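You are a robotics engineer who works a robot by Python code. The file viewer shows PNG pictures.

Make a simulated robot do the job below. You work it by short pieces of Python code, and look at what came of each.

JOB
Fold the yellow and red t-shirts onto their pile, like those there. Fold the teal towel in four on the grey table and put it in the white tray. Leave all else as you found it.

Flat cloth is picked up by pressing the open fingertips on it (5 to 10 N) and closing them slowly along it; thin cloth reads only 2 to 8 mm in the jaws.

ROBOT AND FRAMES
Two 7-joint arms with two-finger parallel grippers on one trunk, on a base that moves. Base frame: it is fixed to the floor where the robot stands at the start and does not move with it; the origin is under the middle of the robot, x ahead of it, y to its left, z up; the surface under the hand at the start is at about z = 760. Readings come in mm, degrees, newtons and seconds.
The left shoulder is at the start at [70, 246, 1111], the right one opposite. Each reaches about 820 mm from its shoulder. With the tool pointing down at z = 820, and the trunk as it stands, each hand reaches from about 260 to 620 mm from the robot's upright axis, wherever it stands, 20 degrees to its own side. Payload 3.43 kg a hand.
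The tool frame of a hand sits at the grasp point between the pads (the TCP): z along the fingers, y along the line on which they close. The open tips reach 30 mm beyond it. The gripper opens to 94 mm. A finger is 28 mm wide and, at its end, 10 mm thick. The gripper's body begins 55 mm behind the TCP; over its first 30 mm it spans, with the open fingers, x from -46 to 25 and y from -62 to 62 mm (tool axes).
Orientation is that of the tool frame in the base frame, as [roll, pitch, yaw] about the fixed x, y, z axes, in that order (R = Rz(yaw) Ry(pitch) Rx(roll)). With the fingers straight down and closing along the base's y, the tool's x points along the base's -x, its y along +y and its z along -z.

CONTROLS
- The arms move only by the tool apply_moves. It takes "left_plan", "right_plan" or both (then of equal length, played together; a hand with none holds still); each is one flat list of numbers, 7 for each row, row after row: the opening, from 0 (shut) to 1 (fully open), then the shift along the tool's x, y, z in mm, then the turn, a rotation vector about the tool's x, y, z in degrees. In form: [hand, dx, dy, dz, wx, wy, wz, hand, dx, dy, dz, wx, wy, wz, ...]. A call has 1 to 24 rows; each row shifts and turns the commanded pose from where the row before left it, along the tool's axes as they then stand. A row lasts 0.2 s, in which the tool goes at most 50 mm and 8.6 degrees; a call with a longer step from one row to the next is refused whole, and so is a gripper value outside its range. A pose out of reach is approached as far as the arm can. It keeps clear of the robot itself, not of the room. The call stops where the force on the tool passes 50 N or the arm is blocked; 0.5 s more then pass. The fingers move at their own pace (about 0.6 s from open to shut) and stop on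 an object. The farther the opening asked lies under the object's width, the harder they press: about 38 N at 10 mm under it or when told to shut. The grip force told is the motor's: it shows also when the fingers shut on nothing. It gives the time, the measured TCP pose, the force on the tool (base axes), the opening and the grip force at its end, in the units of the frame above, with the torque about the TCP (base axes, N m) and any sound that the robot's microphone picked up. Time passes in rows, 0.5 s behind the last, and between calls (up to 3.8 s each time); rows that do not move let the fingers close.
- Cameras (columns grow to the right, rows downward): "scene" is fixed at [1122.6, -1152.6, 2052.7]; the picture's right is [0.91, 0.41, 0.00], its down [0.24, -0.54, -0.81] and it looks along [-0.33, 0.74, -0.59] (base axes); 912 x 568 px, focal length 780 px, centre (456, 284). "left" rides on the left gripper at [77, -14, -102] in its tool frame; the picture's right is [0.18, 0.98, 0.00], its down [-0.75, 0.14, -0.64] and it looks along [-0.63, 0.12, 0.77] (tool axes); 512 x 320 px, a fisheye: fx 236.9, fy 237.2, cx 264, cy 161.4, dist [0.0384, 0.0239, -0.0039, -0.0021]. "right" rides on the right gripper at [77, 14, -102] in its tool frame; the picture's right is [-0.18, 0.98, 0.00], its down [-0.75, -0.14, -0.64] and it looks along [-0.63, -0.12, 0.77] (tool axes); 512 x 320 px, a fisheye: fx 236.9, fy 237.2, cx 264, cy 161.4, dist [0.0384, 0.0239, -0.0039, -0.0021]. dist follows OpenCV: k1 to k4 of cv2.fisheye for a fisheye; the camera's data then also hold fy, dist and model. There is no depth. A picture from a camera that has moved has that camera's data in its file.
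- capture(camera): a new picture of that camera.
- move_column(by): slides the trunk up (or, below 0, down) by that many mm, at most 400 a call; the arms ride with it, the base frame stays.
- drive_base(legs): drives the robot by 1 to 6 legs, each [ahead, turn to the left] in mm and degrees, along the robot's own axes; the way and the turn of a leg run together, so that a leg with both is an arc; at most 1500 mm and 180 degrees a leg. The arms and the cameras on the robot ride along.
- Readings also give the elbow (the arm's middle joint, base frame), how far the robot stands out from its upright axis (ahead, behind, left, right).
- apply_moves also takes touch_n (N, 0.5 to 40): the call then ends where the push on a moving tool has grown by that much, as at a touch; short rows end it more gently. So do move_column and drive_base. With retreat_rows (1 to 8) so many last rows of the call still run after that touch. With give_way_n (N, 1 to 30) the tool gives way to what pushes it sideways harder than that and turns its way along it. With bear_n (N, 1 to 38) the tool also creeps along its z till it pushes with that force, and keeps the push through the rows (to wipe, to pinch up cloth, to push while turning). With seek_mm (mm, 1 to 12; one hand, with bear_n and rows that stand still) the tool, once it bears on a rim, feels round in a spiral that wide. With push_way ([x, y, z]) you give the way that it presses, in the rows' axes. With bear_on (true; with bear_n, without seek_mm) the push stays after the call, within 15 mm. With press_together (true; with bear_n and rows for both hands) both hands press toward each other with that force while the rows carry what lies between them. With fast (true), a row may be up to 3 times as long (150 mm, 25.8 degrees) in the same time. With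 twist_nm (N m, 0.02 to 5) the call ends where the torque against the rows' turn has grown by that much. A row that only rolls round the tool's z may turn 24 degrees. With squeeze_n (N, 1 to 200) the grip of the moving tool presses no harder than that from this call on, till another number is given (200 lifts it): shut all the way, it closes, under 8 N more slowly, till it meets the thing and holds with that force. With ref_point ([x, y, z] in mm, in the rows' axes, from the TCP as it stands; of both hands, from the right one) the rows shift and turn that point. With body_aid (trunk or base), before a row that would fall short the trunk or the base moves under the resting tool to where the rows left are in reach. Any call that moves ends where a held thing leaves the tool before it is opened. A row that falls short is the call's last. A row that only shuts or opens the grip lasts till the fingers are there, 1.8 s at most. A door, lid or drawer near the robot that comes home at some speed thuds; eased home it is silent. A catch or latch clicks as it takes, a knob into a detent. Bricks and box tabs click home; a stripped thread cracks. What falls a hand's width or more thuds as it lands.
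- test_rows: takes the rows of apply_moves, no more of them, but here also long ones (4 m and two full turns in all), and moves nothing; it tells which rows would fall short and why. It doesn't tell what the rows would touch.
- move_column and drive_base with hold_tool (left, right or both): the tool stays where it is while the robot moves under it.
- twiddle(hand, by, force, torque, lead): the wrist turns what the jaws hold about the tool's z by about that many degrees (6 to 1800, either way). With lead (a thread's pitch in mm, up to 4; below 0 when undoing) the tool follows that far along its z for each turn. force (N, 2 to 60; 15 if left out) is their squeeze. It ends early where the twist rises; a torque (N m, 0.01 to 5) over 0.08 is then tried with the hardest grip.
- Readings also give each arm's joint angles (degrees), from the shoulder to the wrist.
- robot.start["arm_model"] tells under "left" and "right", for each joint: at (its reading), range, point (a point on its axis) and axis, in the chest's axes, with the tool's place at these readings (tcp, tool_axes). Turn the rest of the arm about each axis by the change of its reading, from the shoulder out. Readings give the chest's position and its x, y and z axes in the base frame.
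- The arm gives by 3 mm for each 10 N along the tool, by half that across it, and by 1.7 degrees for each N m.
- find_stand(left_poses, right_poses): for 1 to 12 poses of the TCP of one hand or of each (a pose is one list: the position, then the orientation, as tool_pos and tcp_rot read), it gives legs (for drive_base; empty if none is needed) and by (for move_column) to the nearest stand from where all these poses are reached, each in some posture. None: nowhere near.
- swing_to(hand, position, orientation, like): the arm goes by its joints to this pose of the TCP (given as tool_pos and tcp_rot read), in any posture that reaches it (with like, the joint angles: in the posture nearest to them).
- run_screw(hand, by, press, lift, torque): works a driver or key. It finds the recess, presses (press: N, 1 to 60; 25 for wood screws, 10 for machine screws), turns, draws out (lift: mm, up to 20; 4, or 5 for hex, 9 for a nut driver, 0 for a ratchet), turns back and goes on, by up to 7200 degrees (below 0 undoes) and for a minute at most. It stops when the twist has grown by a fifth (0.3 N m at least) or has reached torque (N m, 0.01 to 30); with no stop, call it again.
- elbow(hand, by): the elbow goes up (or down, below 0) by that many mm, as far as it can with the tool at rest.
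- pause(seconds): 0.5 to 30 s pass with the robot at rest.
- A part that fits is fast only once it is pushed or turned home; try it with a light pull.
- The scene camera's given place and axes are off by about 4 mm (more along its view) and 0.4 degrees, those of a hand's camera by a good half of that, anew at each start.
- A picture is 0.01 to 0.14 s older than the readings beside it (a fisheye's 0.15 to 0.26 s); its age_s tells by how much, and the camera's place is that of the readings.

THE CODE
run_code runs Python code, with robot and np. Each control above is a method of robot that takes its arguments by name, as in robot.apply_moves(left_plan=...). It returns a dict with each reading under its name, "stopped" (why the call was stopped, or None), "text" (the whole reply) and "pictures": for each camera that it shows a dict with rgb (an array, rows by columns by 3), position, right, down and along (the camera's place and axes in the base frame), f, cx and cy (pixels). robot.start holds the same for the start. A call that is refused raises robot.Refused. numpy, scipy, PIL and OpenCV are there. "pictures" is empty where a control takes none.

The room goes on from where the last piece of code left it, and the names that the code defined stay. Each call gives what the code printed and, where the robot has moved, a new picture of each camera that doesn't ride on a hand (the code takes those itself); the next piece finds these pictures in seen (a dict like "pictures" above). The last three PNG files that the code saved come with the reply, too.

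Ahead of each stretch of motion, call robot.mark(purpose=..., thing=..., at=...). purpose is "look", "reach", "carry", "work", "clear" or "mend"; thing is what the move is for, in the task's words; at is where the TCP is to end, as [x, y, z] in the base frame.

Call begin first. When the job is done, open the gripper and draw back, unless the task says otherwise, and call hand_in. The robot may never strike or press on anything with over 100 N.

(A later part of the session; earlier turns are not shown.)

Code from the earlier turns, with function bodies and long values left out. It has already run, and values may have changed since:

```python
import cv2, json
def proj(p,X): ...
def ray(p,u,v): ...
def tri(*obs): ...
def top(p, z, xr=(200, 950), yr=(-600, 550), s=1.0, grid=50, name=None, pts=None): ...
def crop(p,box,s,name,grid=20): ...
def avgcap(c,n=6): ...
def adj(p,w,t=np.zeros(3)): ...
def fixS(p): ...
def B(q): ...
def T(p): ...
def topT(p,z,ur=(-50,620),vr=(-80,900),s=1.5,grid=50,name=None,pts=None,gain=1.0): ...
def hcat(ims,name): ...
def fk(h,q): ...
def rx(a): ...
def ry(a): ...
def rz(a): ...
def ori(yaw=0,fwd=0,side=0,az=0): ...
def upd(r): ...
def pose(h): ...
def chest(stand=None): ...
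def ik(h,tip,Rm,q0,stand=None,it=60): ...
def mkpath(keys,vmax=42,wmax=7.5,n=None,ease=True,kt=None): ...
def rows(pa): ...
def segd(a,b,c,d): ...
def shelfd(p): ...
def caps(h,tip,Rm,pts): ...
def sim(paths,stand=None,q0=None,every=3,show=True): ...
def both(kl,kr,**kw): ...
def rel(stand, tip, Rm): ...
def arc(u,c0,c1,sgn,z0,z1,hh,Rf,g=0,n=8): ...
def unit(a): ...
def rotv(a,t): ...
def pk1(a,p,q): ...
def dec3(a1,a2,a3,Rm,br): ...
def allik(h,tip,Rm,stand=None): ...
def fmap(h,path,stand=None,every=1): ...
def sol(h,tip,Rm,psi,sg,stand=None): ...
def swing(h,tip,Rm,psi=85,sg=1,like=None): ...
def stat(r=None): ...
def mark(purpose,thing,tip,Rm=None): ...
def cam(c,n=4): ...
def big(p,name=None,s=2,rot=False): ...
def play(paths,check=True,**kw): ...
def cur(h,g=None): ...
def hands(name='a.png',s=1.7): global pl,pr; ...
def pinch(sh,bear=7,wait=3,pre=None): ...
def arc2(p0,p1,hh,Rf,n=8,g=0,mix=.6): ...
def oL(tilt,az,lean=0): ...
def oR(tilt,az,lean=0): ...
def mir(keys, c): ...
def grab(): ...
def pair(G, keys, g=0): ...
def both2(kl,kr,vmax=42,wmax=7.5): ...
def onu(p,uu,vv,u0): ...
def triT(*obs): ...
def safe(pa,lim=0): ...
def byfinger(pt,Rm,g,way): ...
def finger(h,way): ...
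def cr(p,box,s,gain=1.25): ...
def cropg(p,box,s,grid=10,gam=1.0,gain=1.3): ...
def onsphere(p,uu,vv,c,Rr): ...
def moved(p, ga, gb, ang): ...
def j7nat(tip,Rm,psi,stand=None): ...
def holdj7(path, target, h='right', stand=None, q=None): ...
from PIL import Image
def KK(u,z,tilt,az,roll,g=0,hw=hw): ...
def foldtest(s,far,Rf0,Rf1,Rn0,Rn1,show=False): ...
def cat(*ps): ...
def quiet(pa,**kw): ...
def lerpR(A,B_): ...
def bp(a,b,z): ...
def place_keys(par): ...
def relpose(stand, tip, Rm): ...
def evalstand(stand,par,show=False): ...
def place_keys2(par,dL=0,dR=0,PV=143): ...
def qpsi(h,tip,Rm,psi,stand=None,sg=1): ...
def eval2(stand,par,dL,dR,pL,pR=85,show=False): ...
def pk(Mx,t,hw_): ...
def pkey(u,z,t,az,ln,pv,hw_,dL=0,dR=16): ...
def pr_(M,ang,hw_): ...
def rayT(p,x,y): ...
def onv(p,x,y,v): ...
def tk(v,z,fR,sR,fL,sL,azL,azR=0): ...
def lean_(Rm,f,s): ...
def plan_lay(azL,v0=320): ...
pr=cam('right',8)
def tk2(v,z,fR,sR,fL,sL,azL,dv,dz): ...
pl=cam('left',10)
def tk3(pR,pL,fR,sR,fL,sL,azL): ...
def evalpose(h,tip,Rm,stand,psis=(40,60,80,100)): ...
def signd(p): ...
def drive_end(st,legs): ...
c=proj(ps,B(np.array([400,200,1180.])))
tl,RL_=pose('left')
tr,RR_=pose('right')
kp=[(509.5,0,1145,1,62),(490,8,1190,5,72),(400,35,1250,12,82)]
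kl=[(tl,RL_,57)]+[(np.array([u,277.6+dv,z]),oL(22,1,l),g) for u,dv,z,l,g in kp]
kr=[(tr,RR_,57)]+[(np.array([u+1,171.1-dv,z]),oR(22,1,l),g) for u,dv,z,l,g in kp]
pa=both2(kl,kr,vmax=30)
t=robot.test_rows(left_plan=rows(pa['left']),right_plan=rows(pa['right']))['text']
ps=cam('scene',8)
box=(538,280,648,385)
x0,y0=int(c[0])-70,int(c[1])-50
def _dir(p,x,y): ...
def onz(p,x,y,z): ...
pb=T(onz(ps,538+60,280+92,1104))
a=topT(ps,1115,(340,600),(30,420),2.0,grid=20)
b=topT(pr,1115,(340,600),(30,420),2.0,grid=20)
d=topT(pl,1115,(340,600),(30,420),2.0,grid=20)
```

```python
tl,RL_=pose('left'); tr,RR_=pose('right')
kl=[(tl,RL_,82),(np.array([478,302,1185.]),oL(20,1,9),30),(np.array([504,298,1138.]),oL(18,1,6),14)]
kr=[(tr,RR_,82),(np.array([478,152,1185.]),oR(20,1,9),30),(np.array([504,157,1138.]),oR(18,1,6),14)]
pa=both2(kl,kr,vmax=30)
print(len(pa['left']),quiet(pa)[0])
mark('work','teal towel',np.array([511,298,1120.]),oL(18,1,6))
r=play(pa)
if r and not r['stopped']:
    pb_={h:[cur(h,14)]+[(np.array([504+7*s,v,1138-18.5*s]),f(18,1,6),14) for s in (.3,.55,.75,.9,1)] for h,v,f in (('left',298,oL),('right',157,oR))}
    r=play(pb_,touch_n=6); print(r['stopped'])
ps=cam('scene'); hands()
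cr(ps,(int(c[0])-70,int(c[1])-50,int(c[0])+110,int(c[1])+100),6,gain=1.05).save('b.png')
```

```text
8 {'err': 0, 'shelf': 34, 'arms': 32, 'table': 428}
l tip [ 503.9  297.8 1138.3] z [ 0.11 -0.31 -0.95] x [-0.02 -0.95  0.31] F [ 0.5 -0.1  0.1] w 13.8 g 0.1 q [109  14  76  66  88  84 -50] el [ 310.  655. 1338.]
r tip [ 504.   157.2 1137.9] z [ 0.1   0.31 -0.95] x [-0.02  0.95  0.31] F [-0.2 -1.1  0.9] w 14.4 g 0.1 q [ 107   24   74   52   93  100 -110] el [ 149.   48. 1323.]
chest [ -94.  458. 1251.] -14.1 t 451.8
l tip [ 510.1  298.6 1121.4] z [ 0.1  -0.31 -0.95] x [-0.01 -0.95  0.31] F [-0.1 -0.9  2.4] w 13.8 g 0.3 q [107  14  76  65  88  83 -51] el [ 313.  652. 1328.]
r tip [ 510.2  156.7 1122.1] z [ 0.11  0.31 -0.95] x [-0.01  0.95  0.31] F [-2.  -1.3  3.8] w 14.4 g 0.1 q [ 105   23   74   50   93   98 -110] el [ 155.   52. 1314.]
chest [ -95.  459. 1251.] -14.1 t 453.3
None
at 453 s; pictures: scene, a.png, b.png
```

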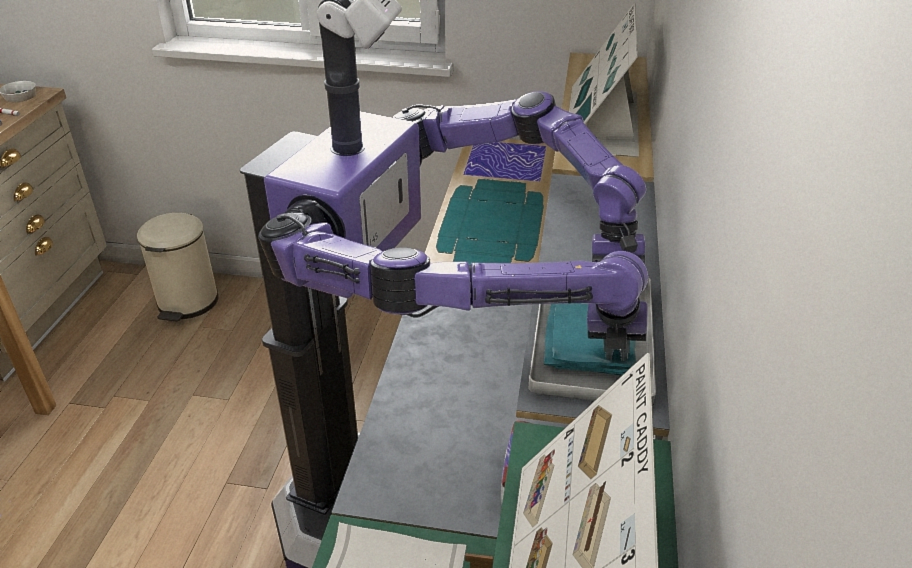

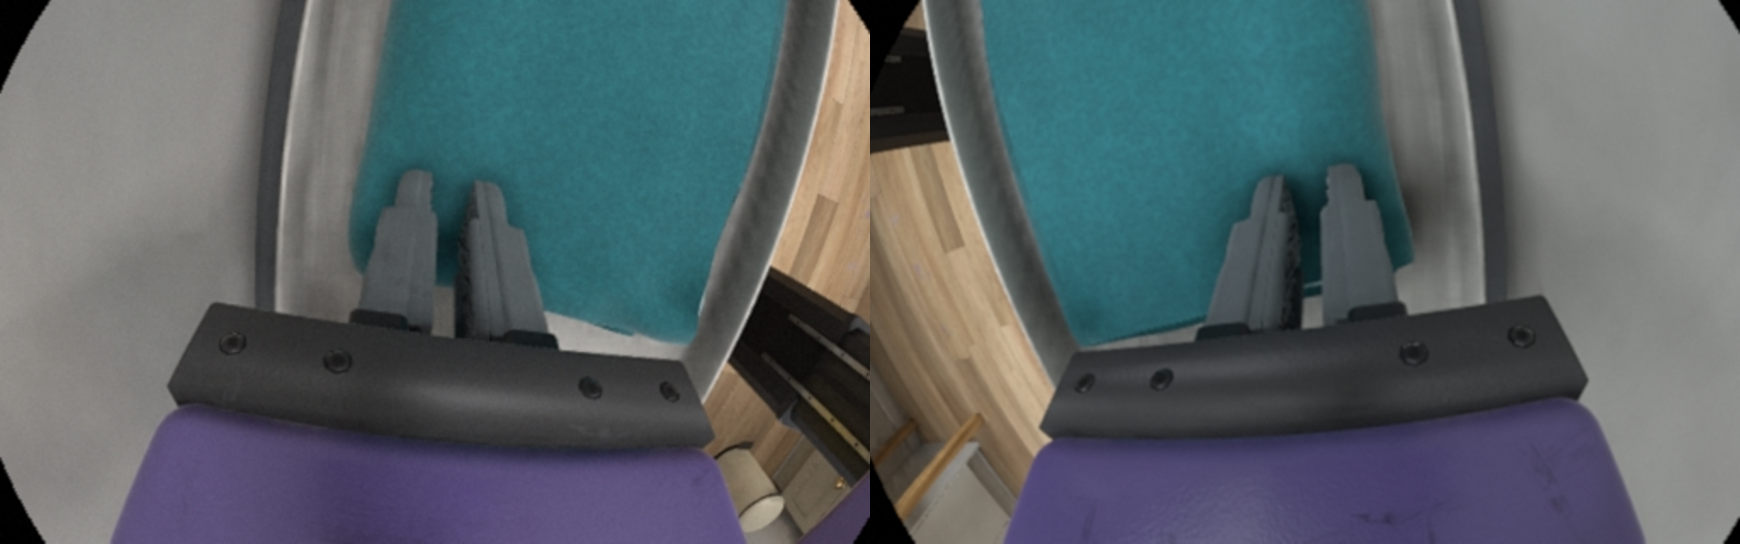

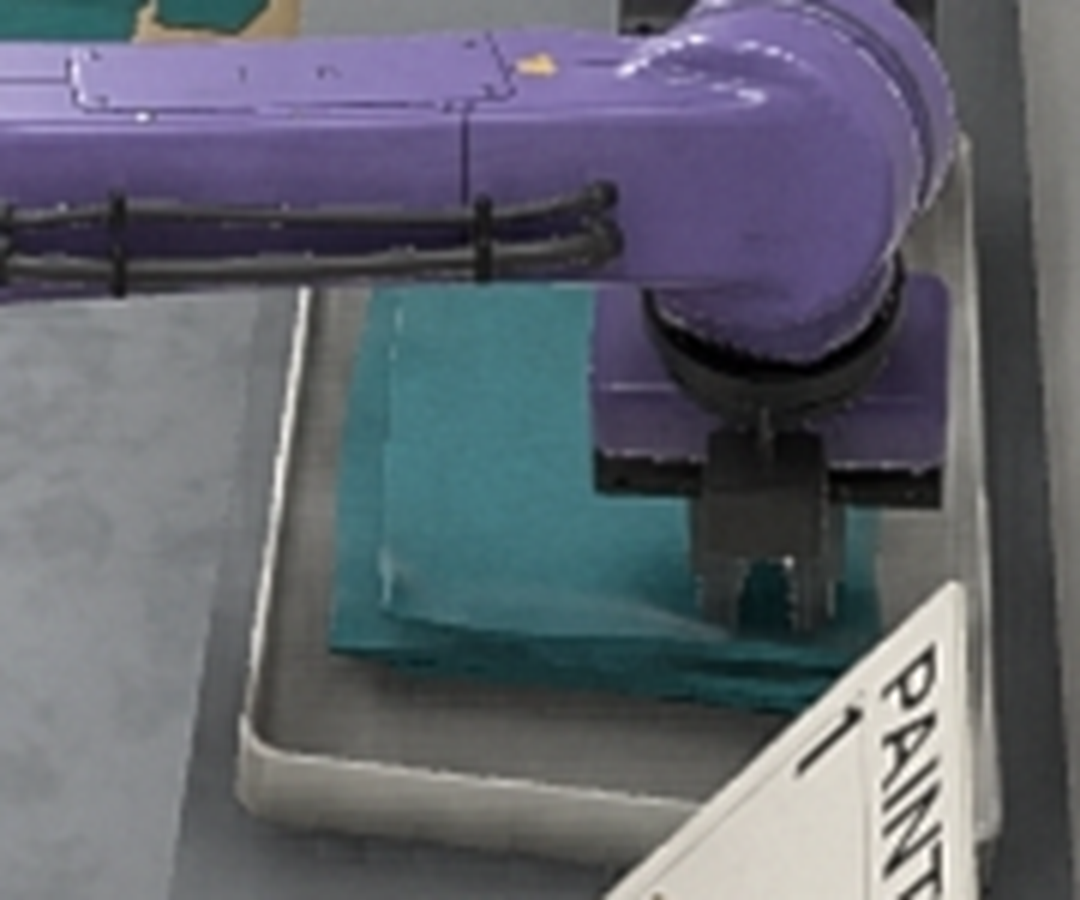

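```python
tl,RL_=pose('left'); tr,RR_=pose('right')
kl=[(tl,RL_,14),(np.array([507,299,1150.]),oL(18,1,6),16),(np.array([455,310,1205.]),oL(18,1,8),55),(np.array([250,375,1225.]),oL(18,1,8),94)]
kr=[(tr,RR_,14),(np.array([507,156,1150.]),oR(18,1,6),16),(np.array([455,150,1205.]),oR(18,1,8),55),(np.array([250,135,1225.]),oR(18,1,8),94)]
pa=both2(kl,kr,vmax=40)
print(len(pa['left'])); q=sim(pa)
t=robot.test_rows(left_plan=rows(pa['left']),right_plan=rows(pa['right']))['text']; print(t)
if t.startswith('every'):
    mark('clear','teal towel',kl[-1][0],kl[-1][1])
    r=play(pa)
    ps=cam('scene',8); hands()
    cr(ps,(int(c[0])-70,int(c[1])-50,int(c[0])+110,int(c[1])+100),6,gain=1.15).save('b.png')
```

```text
11
 0 l e0 q[107  14  76  65  88  83 -51] el[ 311  652 1329] sh18 | r e0 q[ 105   23   74   50   93   98 -110] el[ 153   52 1314] sh18 | arms 33
 3 l e0 q[116  17  78  73  88  88 -48] el[ 298  673 1370] sh92 | r e0 q[ 114   31   75   62   92  103 -107] el[ 119   24 1351] sh92 | arms 45
 6 l e0 q[123  27  81  98  88  88 -32] el[ 281  728 1395] sh115 | r e0 q[122  50  75  90  91 103 -97] el[  38  -38 1355] sh115 | arms 79
 9 l e0 q[128  35  87 120  90  89 -17] el[ 261  770 1407] sh144 | r e0 q[130  69  76 113  89 109 -92] el[ -49  -75 1330] sh144 | arms 124
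10 l e0 q[129  36  88 123  90  89 -15] el[ 258  775 1408] sh154 | r e0 q[131  72  76 116  88 110 -92] el[ -62  -78 1323] sh154 | arms 131
{'err': 0, 'shelf': 18, 'arms': 33, 'table': 411}
every row is in reach
l tip [ 251.4  374.8 1223.3] z [ 0.14 -0.3  -0.94] x [-0.02 -0.95  0.3 ] F [ 0.8 -0.5 -0.4] w 91.5 g 0.1 q [129  36  88 123  90  89 -14] el [ 260.  775. 1408.]
r tip [ 251.4  135.3 1222.7] z [ 0.15  0.31 -0.94] x [-0.02  0.95  0.31] F [-1.2 -0.9  0.4] w 91.5 g 0.0 q [131  72  76 117  88 109 -91] el [ -62.  -79. 1322.]
chest [ -94.  458. 1251.] -14.1 t 455.8
at 456 s; pictures: scene, a.png, b.png
```

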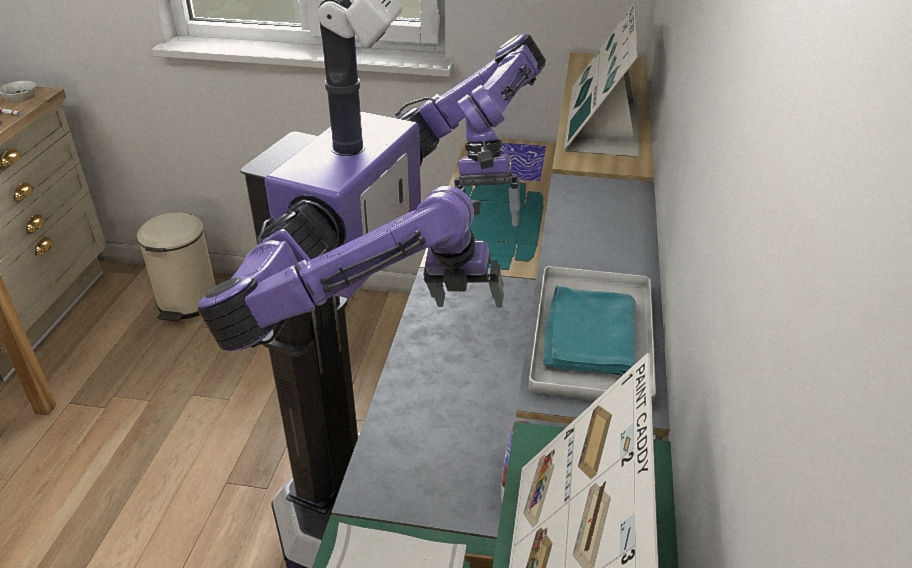

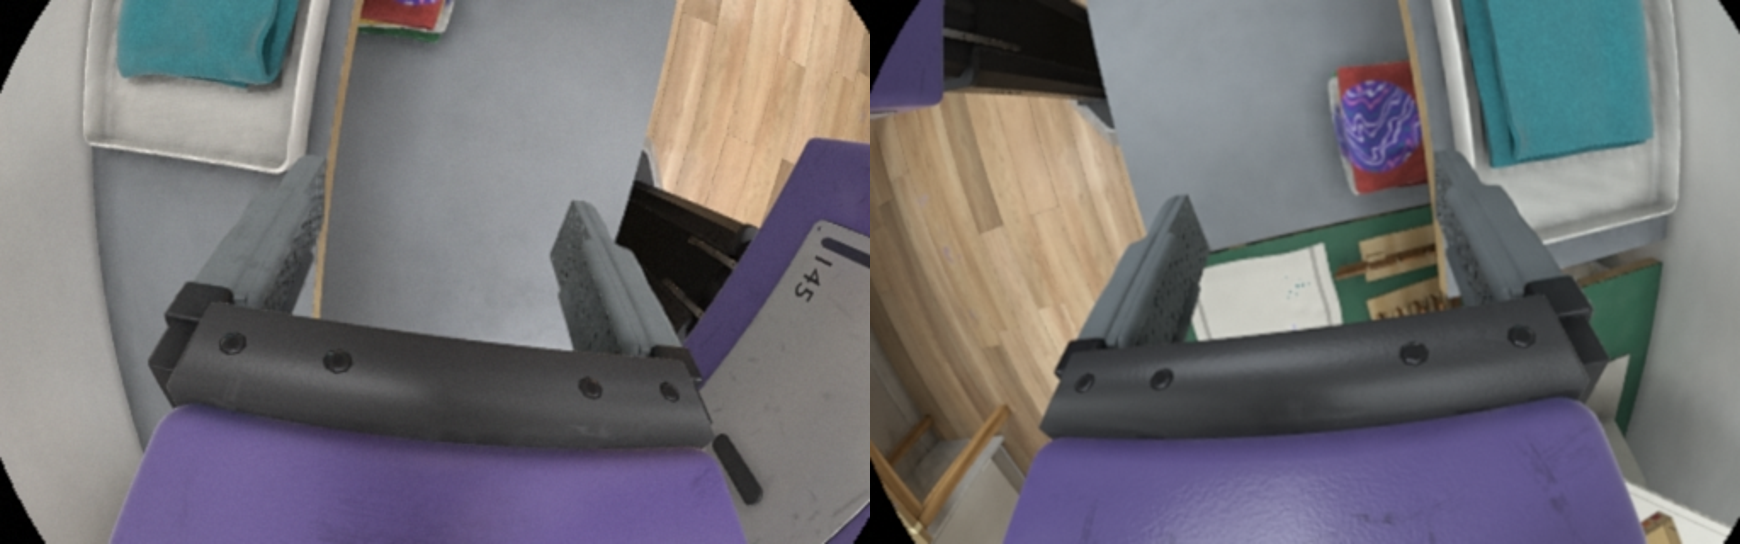

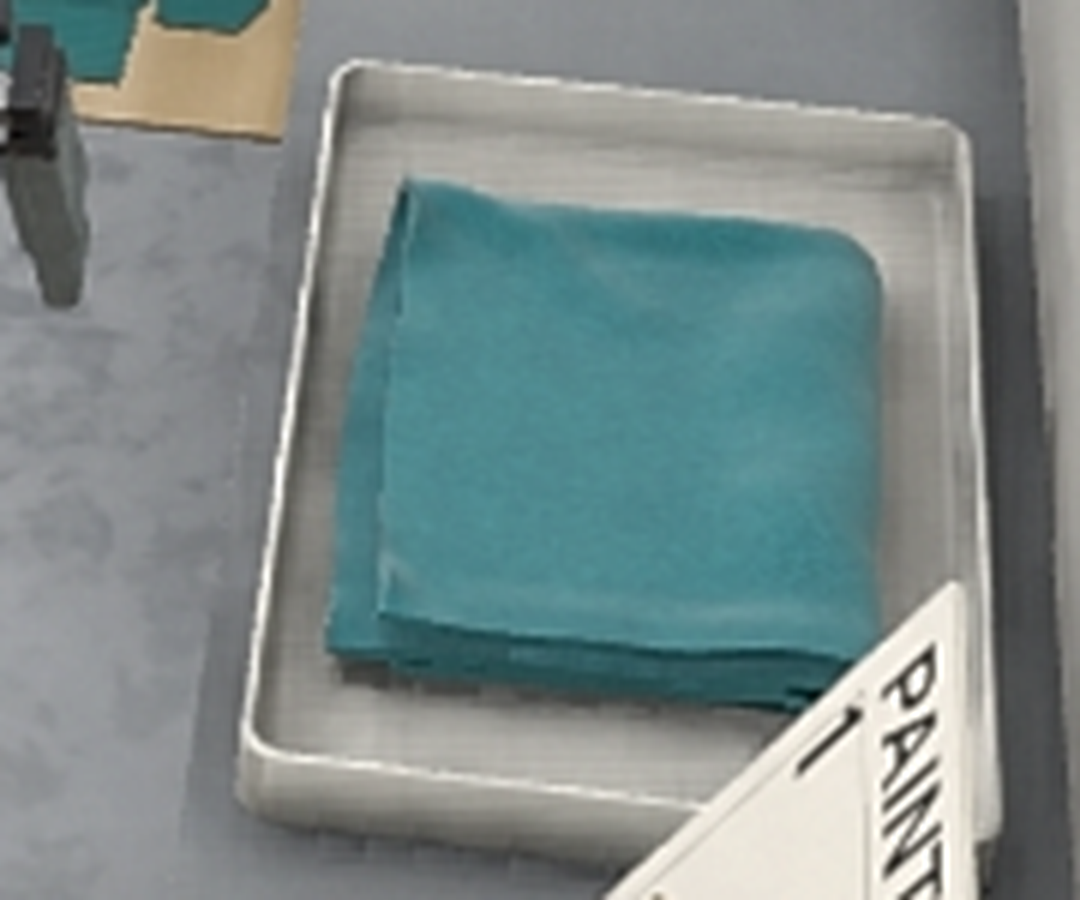

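```python
s0=robot.start['pictures']['scene']['rgb']
hcat([Image.fromarray(s0),Image.fromarray(ps['rgb'])],'s.png')
p2=cam('right',8)
cr(p2,(240,10,360,140),7,gain=1.15).save('b.png')
topT(p2,1115,(340,600),(30,420),2.0,grid=20).save('a.png')
```

```text
at 456 s; pictures: s.png, b.png, a.png
```

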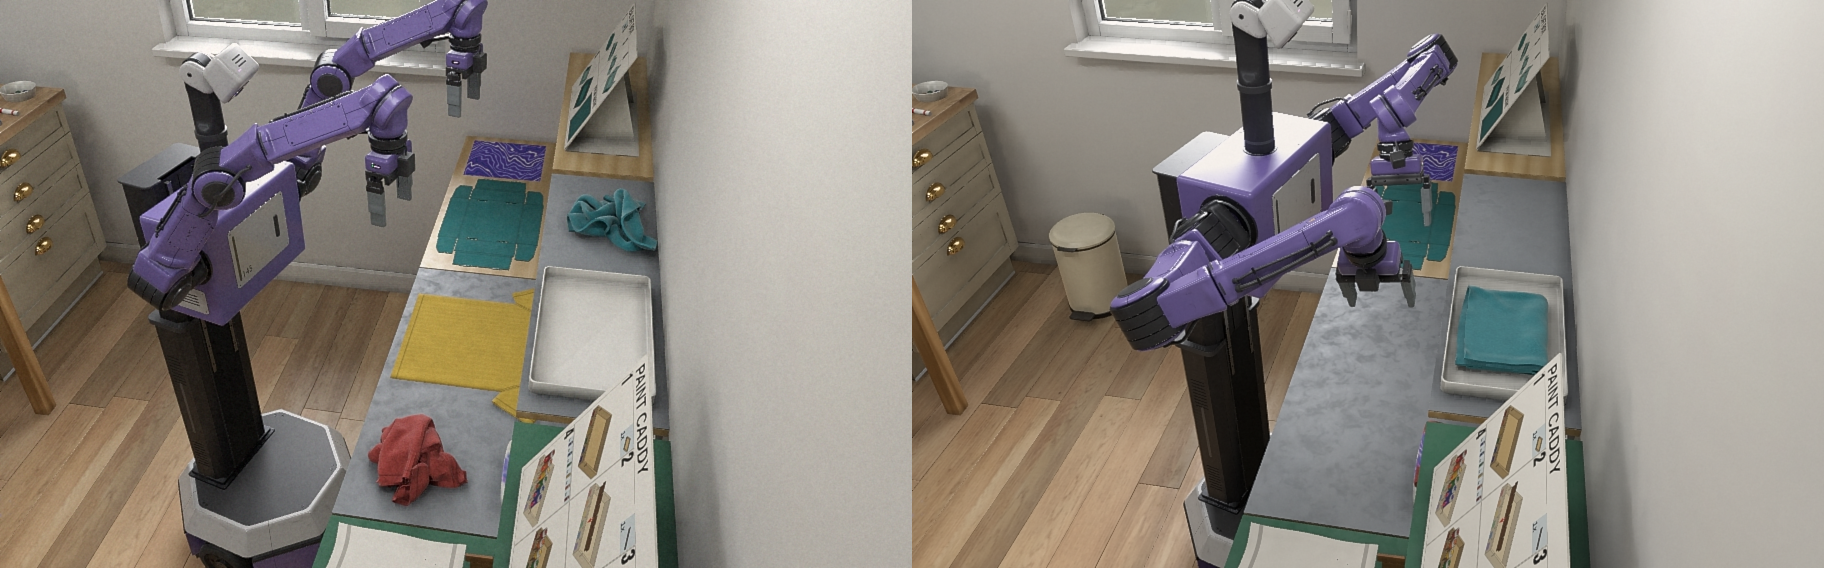

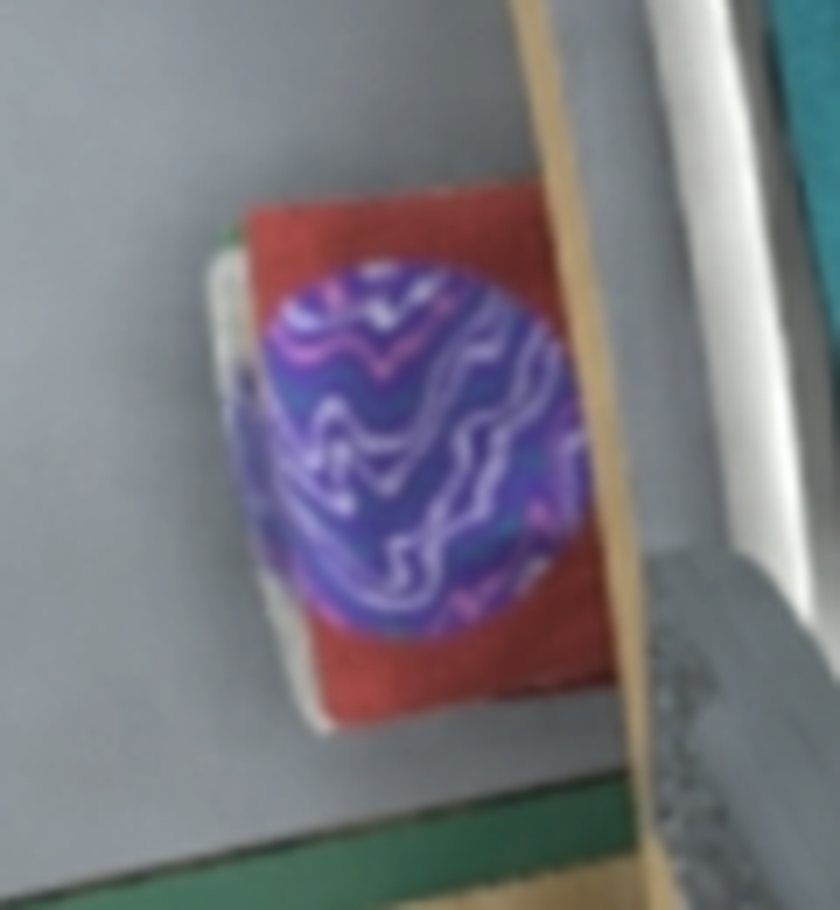

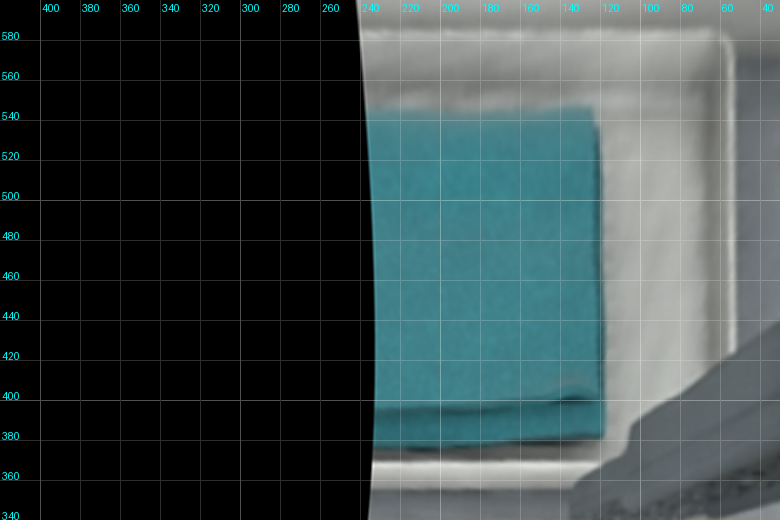

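Request:
hand_in()

```text
Handed in.
```

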